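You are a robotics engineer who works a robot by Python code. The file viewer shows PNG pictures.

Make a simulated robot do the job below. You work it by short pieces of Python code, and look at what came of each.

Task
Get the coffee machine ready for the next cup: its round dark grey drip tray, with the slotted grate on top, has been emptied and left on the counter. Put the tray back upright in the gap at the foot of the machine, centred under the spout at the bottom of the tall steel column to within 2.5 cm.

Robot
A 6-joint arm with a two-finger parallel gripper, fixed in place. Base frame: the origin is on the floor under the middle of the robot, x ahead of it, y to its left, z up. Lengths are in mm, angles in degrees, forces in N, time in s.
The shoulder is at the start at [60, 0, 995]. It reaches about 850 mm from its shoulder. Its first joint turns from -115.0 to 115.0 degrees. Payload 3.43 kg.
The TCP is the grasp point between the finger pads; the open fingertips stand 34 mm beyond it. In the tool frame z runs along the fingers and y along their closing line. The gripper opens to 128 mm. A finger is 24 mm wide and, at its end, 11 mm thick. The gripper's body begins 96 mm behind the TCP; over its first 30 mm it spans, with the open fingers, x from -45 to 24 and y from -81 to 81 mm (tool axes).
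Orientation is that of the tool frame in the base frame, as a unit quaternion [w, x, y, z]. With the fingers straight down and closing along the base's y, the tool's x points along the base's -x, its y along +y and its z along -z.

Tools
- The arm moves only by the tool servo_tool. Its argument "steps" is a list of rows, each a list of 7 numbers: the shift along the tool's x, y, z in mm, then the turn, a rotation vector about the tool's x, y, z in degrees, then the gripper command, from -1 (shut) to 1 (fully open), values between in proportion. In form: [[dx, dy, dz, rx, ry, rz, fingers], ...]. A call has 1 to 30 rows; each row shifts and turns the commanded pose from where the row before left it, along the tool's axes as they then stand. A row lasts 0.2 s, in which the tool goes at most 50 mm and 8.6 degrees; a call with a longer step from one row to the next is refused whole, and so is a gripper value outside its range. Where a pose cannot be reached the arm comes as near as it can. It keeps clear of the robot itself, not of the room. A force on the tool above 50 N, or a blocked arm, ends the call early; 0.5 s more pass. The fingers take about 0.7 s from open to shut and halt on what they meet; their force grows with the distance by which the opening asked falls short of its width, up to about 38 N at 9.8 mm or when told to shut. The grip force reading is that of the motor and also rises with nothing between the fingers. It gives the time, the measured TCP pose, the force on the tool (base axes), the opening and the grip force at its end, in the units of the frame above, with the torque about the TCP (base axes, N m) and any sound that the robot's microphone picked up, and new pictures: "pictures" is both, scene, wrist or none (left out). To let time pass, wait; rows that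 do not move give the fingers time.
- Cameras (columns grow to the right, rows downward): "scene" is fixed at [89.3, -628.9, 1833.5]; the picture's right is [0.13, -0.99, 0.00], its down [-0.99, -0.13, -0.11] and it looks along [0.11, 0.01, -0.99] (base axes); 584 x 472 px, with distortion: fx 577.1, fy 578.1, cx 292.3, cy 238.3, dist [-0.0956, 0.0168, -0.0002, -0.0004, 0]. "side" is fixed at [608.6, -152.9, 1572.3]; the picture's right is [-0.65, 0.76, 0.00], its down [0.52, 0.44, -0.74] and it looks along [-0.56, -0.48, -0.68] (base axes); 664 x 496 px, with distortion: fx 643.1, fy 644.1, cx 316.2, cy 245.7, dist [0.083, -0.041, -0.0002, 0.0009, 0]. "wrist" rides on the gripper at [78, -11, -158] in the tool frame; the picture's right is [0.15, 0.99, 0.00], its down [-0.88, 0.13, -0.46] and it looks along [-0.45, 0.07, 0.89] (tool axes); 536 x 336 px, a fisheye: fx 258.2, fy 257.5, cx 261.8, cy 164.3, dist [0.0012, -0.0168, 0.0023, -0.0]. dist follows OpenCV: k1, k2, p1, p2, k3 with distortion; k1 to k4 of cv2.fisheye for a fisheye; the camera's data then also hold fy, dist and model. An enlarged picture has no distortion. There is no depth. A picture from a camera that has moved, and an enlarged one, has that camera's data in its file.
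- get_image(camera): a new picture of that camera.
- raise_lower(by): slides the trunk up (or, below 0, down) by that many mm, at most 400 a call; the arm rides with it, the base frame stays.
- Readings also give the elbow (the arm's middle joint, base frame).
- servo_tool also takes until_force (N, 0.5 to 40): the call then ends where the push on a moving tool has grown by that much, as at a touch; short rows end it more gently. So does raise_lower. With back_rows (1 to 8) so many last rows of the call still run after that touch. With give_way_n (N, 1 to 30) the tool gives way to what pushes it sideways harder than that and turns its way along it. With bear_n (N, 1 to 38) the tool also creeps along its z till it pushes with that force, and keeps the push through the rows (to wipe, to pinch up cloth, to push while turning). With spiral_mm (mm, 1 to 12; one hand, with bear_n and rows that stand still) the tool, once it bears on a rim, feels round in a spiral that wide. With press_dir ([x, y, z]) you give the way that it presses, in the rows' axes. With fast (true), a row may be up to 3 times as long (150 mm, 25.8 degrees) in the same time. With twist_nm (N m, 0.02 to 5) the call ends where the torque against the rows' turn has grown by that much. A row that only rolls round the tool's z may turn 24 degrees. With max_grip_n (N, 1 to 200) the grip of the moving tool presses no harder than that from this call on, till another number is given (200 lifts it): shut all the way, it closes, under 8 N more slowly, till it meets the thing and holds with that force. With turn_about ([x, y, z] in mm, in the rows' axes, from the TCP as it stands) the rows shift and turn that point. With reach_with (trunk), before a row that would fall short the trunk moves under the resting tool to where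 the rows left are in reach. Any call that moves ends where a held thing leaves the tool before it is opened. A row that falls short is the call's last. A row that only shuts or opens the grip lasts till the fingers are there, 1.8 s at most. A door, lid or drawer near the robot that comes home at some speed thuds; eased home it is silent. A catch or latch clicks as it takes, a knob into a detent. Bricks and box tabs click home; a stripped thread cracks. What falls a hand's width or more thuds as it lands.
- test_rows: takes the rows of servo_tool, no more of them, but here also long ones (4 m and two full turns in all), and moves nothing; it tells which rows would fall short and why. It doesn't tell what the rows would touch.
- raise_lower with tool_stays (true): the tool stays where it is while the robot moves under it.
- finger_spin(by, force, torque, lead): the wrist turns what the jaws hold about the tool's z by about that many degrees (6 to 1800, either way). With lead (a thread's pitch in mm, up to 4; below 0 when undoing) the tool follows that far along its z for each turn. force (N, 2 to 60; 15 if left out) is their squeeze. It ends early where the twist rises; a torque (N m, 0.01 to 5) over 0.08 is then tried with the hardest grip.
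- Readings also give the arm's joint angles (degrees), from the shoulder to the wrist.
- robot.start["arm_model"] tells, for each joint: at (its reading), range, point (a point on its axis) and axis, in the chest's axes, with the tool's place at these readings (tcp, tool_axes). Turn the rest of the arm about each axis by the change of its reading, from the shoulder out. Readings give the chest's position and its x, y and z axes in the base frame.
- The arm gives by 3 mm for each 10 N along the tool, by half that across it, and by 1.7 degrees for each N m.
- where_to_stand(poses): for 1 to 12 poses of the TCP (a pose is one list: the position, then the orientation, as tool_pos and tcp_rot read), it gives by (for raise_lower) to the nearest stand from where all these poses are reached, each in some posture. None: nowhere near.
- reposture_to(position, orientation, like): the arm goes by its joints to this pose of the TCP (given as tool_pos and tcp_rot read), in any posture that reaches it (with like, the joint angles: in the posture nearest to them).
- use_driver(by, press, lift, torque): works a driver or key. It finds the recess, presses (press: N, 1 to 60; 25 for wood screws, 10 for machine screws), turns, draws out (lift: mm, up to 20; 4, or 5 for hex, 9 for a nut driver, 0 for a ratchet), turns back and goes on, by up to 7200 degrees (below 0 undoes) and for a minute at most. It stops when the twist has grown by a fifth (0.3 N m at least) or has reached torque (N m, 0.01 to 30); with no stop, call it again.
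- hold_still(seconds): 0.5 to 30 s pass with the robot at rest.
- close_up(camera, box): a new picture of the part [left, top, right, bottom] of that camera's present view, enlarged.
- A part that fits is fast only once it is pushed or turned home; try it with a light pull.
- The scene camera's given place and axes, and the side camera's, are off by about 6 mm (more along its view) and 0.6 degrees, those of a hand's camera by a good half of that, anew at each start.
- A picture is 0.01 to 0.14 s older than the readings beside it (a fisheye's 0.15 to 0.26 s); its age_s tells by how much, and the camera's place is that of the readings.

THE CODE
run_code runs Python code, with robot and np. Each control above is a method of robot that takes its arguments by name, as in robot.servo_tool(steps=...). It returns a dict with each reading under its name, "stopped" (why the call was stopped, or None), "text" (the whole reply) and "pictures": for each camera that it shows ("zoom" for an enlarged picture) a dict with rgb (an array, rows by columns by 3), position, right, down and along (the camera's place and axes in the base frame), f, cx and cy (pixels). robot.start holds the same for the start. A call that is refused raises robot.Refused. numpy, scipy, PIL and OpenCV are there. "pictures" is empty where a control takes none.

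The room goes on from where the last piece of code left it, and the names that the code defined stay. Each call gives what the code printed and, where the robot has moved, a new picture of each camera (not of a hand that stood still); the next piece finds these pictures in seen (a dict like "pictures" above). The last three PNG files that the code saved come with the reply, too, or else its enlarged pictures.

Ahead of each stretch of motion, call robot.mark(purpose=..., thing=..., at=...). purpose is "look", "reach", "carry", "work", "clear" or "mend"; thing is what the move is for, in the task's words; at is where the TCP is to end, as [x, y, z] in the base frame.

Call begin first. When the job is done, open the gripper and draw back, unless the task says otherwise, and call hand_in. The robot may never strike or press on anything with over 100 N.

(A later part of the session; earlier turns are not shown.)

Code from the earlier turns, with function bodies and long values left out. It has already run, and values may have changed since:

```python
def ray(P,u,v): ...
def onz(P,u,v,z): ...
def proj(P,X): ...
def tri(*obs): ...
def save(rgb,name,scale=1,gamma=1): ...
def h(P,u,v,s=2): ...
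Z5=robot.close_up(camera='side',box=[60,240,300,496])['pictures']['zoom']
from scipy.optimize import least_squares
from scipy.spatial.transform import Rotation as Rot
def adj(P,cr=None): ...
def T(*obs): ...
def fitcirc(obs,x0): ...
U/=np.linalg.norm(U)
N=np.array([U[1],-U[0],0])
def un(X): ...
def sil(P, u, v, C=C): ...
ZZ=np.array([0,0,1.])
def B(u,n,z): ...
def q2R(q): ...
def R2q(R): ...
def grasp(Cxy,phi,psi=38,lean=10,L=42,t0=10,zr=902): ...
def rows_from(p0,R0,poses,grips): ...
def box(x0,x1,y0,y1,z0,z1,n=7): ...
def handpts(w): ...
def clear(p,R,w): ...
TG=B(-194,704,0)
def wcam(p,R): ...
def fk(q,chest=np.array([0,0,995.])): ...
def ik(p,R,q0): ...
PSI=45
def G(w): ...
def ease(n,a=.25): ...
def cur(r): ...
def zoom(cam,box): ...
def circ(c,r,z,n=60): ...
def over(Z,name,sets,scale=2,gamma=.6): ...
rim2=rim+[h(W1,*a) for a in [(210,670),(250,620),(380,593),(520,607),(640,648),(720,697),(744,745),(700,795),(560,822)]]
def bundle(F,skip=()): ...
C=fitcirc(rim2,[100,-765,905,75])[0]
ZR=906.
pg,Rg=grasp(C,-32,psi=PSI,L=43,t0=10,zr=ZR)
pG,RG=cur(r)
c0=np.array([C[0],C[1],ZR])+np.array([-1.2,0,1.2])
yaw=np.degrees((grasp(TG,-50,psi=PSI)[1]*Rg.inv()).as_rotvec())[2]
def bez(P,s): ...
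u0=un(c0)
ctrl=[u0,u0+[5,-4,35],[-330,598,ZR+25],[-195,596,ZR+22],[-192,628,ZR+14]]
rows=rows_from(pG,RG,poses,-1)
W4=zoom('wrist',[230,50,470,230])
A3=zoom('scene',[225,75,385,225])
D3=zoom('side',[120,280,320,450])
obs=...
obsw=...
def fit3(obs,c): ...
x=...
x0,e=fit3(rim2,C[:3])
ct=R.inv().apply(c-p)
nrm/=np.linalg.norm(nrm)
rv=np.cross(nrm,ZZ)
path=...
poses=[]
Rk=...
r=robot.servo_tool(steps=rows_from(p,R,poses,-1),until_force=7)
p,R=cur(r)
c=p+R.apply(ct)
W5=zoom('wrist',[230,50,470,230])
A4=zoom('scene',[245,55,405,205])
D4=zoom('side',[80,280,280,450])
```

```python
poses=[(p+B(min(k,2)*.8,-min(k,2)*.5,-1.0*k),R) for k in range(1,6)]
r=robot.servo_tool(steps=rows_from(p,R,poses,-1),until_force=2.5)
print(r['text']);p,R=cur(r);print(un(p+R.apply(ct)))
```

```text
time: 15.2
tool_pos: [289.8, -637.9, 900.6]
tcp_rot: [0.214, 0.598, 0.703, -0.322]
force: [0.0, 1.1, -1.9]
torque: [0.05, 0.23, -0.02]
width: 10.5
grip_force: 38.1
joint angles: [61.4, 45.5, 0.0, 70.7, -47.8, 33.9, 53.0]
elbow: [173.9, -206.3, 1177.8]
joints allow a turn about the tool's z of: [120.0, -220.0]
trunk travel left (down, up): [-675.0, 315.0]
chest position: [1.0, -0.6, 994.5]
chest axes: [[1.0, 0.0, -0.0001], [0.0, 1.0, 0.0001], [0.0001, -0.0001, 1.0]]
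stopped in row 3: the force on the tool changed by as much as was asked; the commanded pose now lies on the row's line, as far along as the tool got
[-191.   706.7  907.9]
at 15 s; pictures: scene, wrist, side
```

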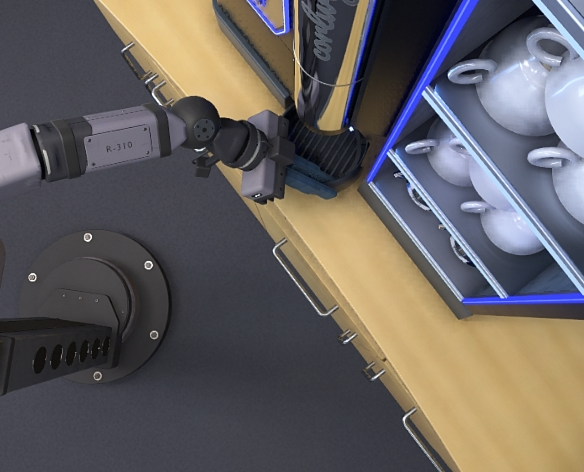

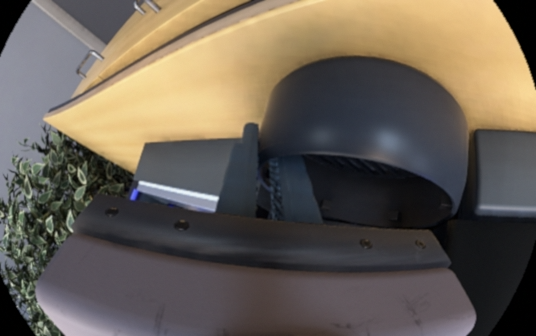

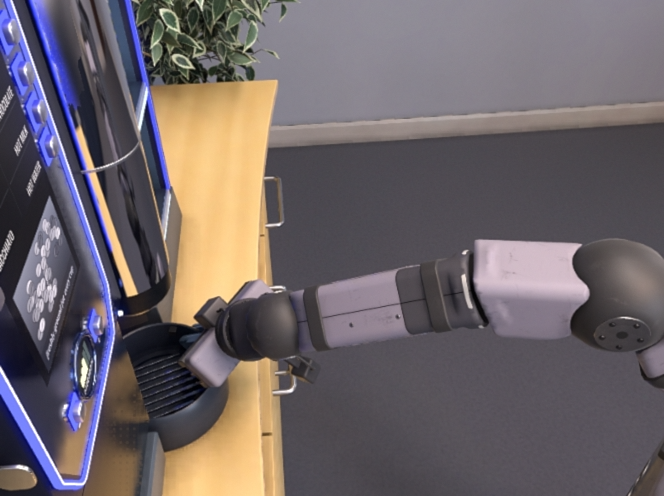

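```python
poses=[(p-ZZ*d,R) for d in(1.5,3,3,3)]
rows=rows_from(p,R,poses,-1);rows[2]=rows[3]=[0,0,0,0,0,0,-1]
r=robot.servo_tool(steps=rows,until_force=8)
print(r['text']);p,R=cur(r);print(un(p+R.apply(ct)))
```

```text
time: 16.2
tool_pos: [290.1, -636.8, 899.4]
tcp_rot: [0.214, 0.597, 0.702, -0.323]
force: [0.0, -1.1, 2.4]
mean force: [-0.14, -0.91, 2.95]
torque: [0.23, 0.26, 0.01]
width: 10.5
grip_force: 38.5
joint angles: [61.4, 45.4, 0.0, 70.9, -48.0, 33.7, 53.1]
elbow: [173.9, -206.3, 1177.8]
joints allow a turn about the tool's z of: [120.0, -220.0]
trunk travel left (down, up): [-675.0, 315.0]
chest position: [0.8, -0.3, 994.5]
chest axes: [[1.0, 0.0, 0.0001], [0.0, 1.0, -0.0002], [-0.0001, 0.0002, 1.0]]
[-190.   706.1  906.5]
at 16 s; pictures: scene, wrist, side
```

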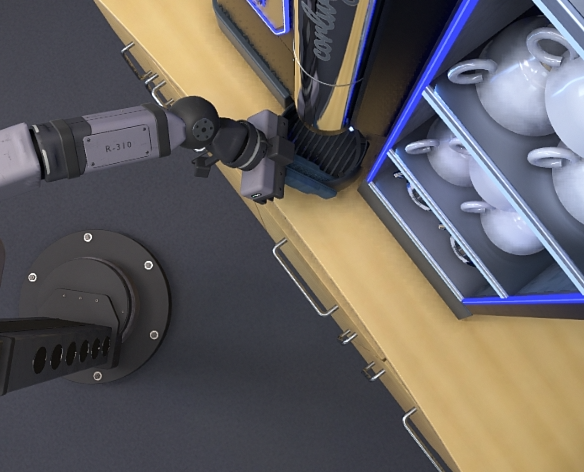

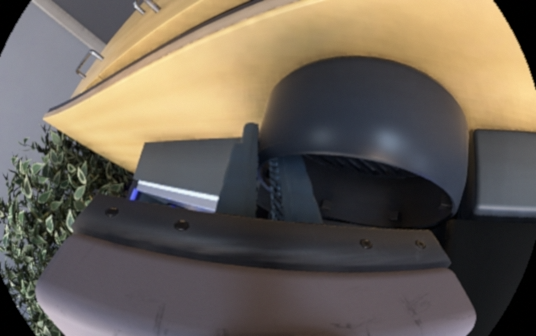

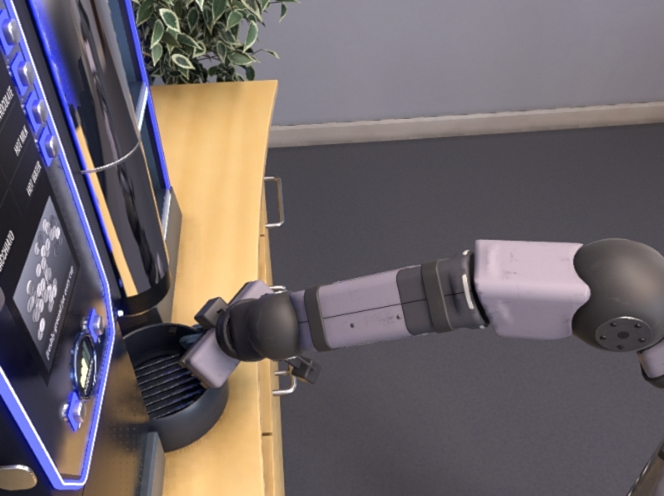

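```python
ss=ease(10,.35);zt=R.apply([0,0,1])
poses=[(p-180*s*zt,R) for s in ss]
ws=[32+96*np.clip((180*s-95)/80,0,1) for s in ss]
for (a,b),w in zip(poses,ws):
    cl=clear(a,b,w);print(round(w),min(v['col'] for v in cl.values()),cl['fing']['front'],end=' | ')
robot.mark(purpose='clear',thing='drip tray',at=[float(a) for a in poses[-1][0]])
r=robot.servo_tool(steps=[[0,0,0,0,0,0,G(32)]]+rows_from(p,R,poses,[G(w) for w in ws]))
print(r['text']);p,R=cur(r)
W6=zoom('wrist',[230,30,470,230]);A5=zoom('scene',[245,55,405,205]);D5=zoom('side',[80,280,280,450])
for Z,n in[(W6,'a.png'),(A5,'b.png'),(D5,'c.png')]: over(Z,n,[circ(B(-190,707,0),C[3],ZR),circ(B(-190,707,0),82,ZR-60)])
```

```text
32 33 -1 | 32 33 4 | 32 33 13 | 32 40 25 | 32 57 37 | 59 70 41 | 92 71 43 | 115 72 44 | 128 73 45 | 128 73 47 | time: 19.9
tool_pos: [304.9, -508.7, 1023.3]
tcp_rot: [0.215, 0.594, 0.704, -0.324]
force: [-0.1, 0.0, -0.9]
torque: [0.0, 0.03, -0.02]
width: 127.9
grip_force: 0.0
joint angles: [51.2, 18.2, 0.0, 91.2, -46.3, 45.1, 55.4]
elbow: [140.7, -101.8, 1268.0]
joints allow a turn about the tool's z of: [110.0, -220.0]
trunk travel left (down, up): [-675.0, 315.0]
chest position: [0.9, -0.5, 994.5]
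chest axes: [[1.0, 0.0, 0.0], [0.0, 1.0, 0.0], [0.0, 0.0, 1.0]]
at 20 s; pictures: scene, wrist, side, a.png, b.png, c.png
```

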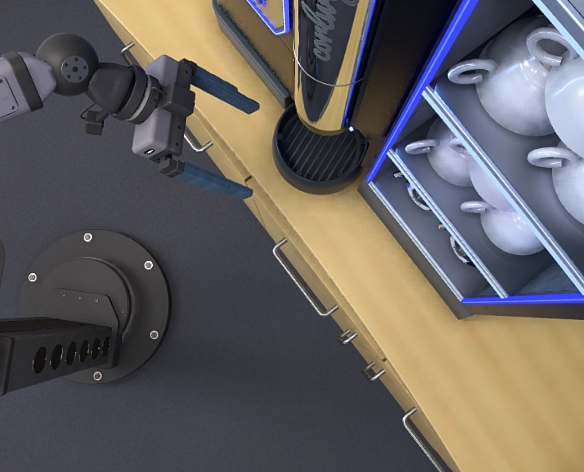

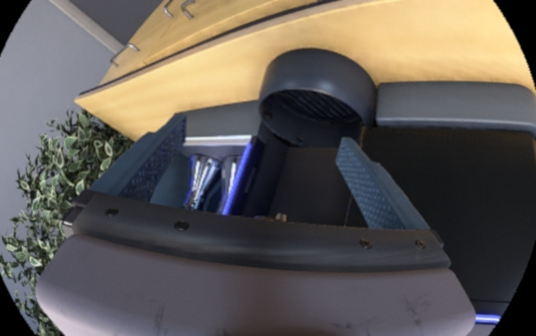

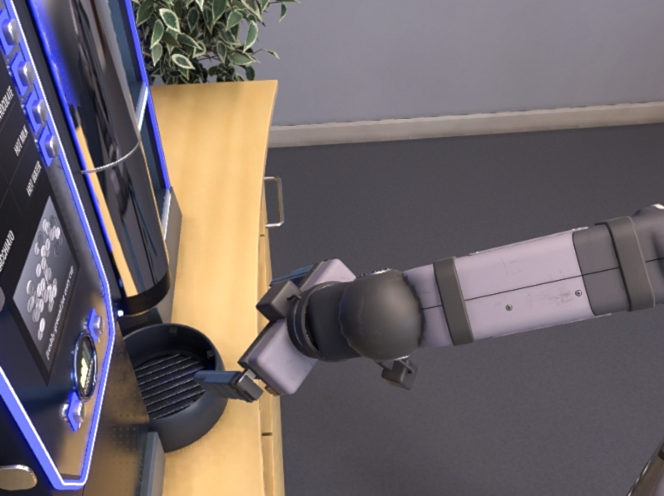

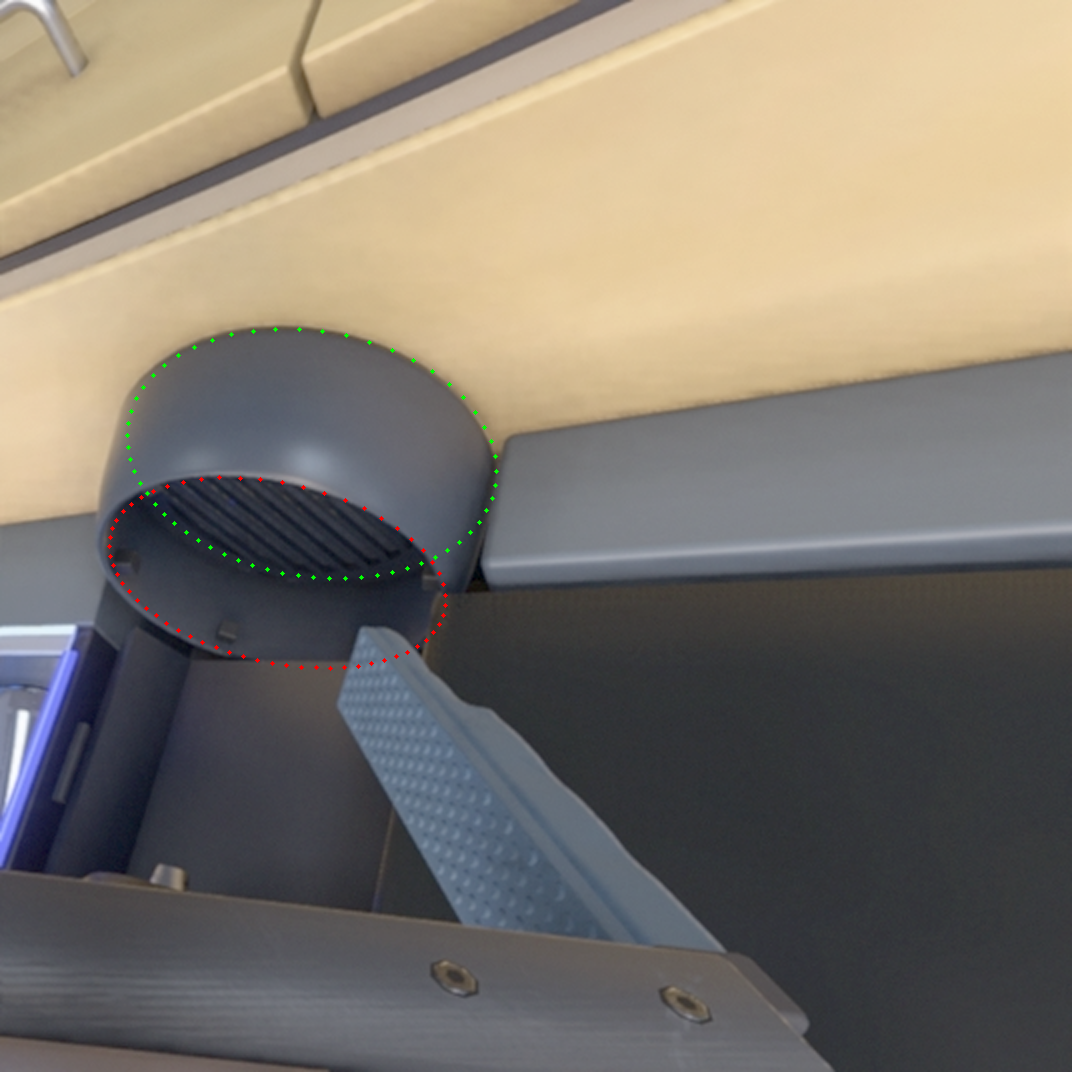

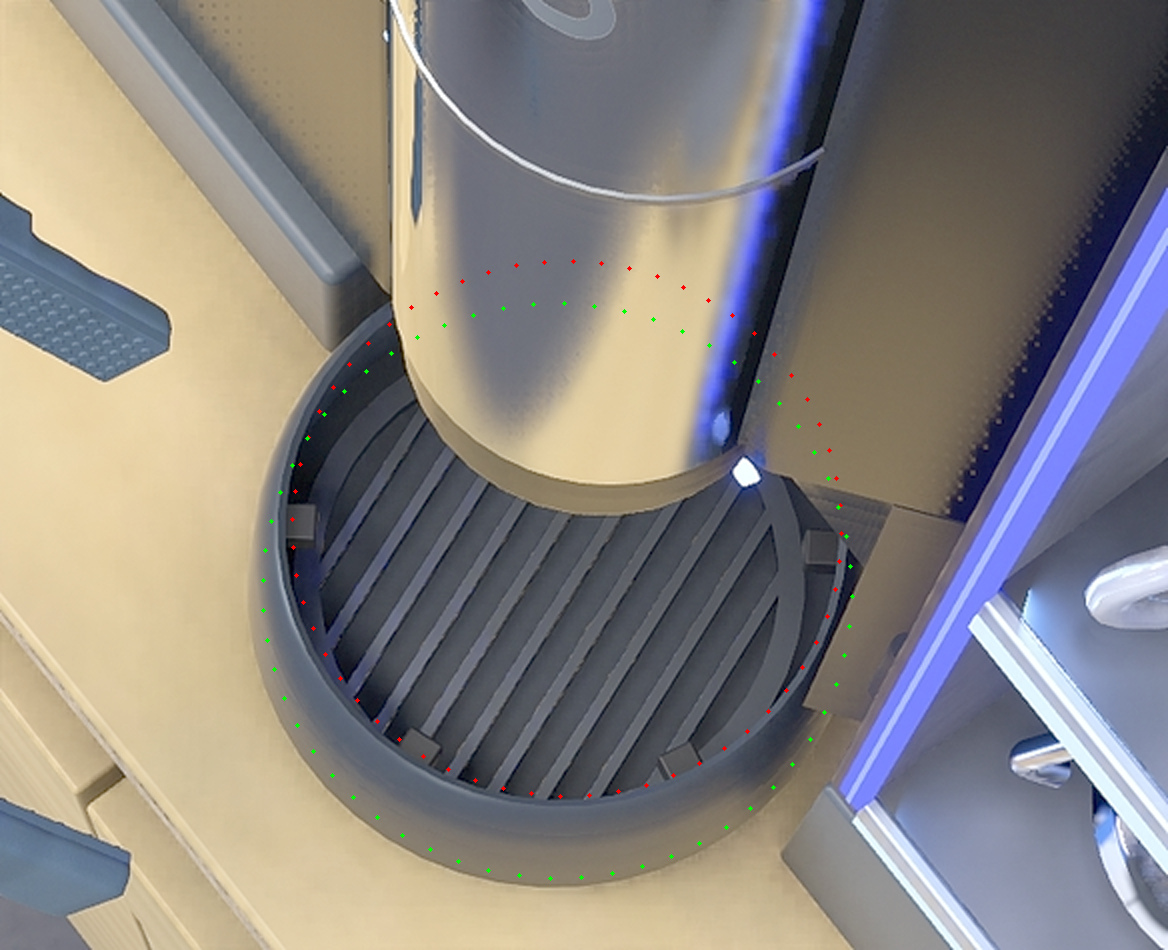

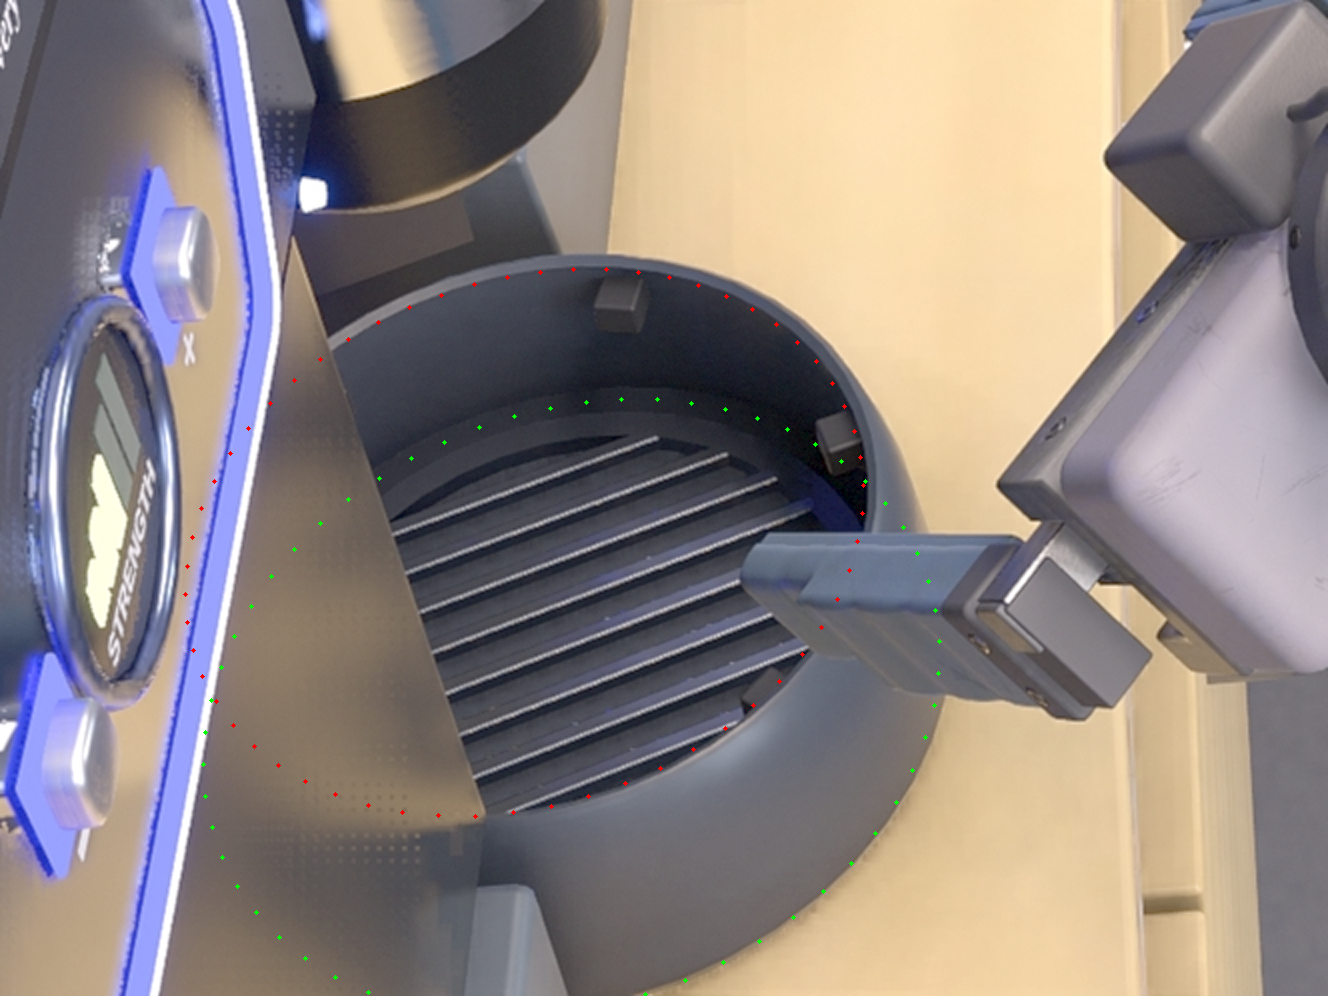

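```python
obs=[h(A5,*a) for a in [(286,540),(297,455),(345,362),(305,630),(370,725),(470,785),(560,799),(660,781),(750,730),(820,635)]]+[h(D5,*a) for a in [(400,310),(500,276),(600,266),(720,290),(810,350),(862,440),(865,520),(770,695),(660,768),(540,806)]]
xf,e=fit3(obs,B(-190,707,906));print('tray',un(xf[:3]),np.degrees(xf[3:]).round(1),e)
o,d=ray(adj(W6),*h(W6,170,866)[1:])
for uu in(-200,-195,-190,-185,-180):
    X=o+d*(uu-o@U)/(d@U);print('spout on ray',un(X),'offset',np.linalg.norm((X-xf[:3])[:2]).round(1))
W7=zoom('wrist',[240,190,320,235]);over(W7,'a.png',[circ(B(-190.3,706.7,0),41,1054),[B(-190.3,707,z) for z in range(1000,1060,10)]],scale=1.5)
```

```text
tray [-190.   705.4  907.1] [-0.3 -1. ] 0.9949688549246076
spout on ray [-200.   709.4 1032.4] offset 10.8
spout on ray [-195.   701.4 1034. ] offset 6.4
spout on ray [-190.   693.5 1035.6] offset 12.0
spout on ray [-185.   685.5 1037.2] offset 20.6
spout on ray [-180.   677.5 1038.8] offset 29.6
at 20 s; pictures: a.png
```

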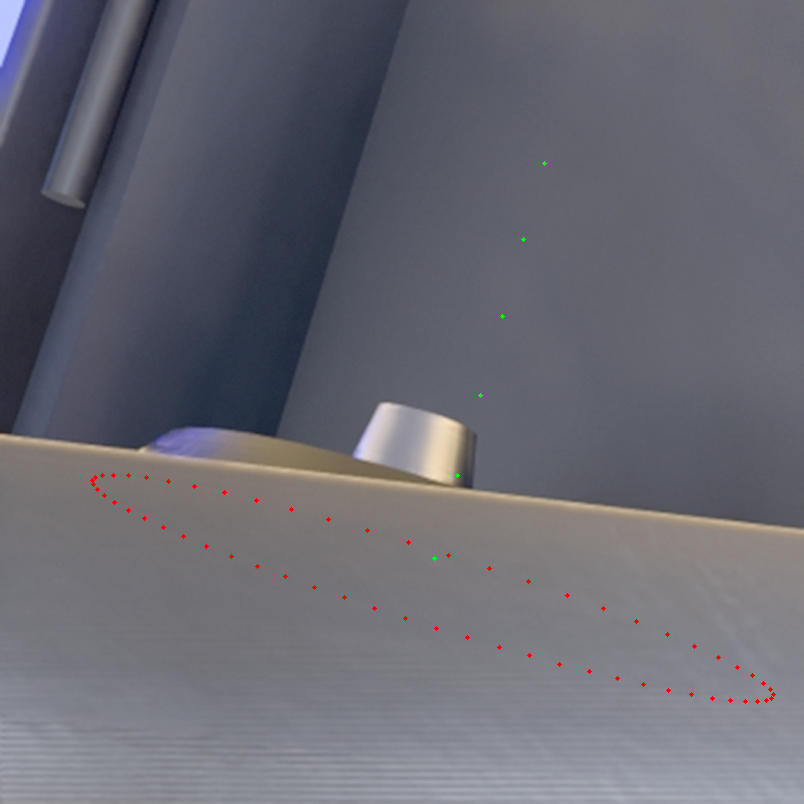

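Request:
hand_in()

```text
Handed in.
```

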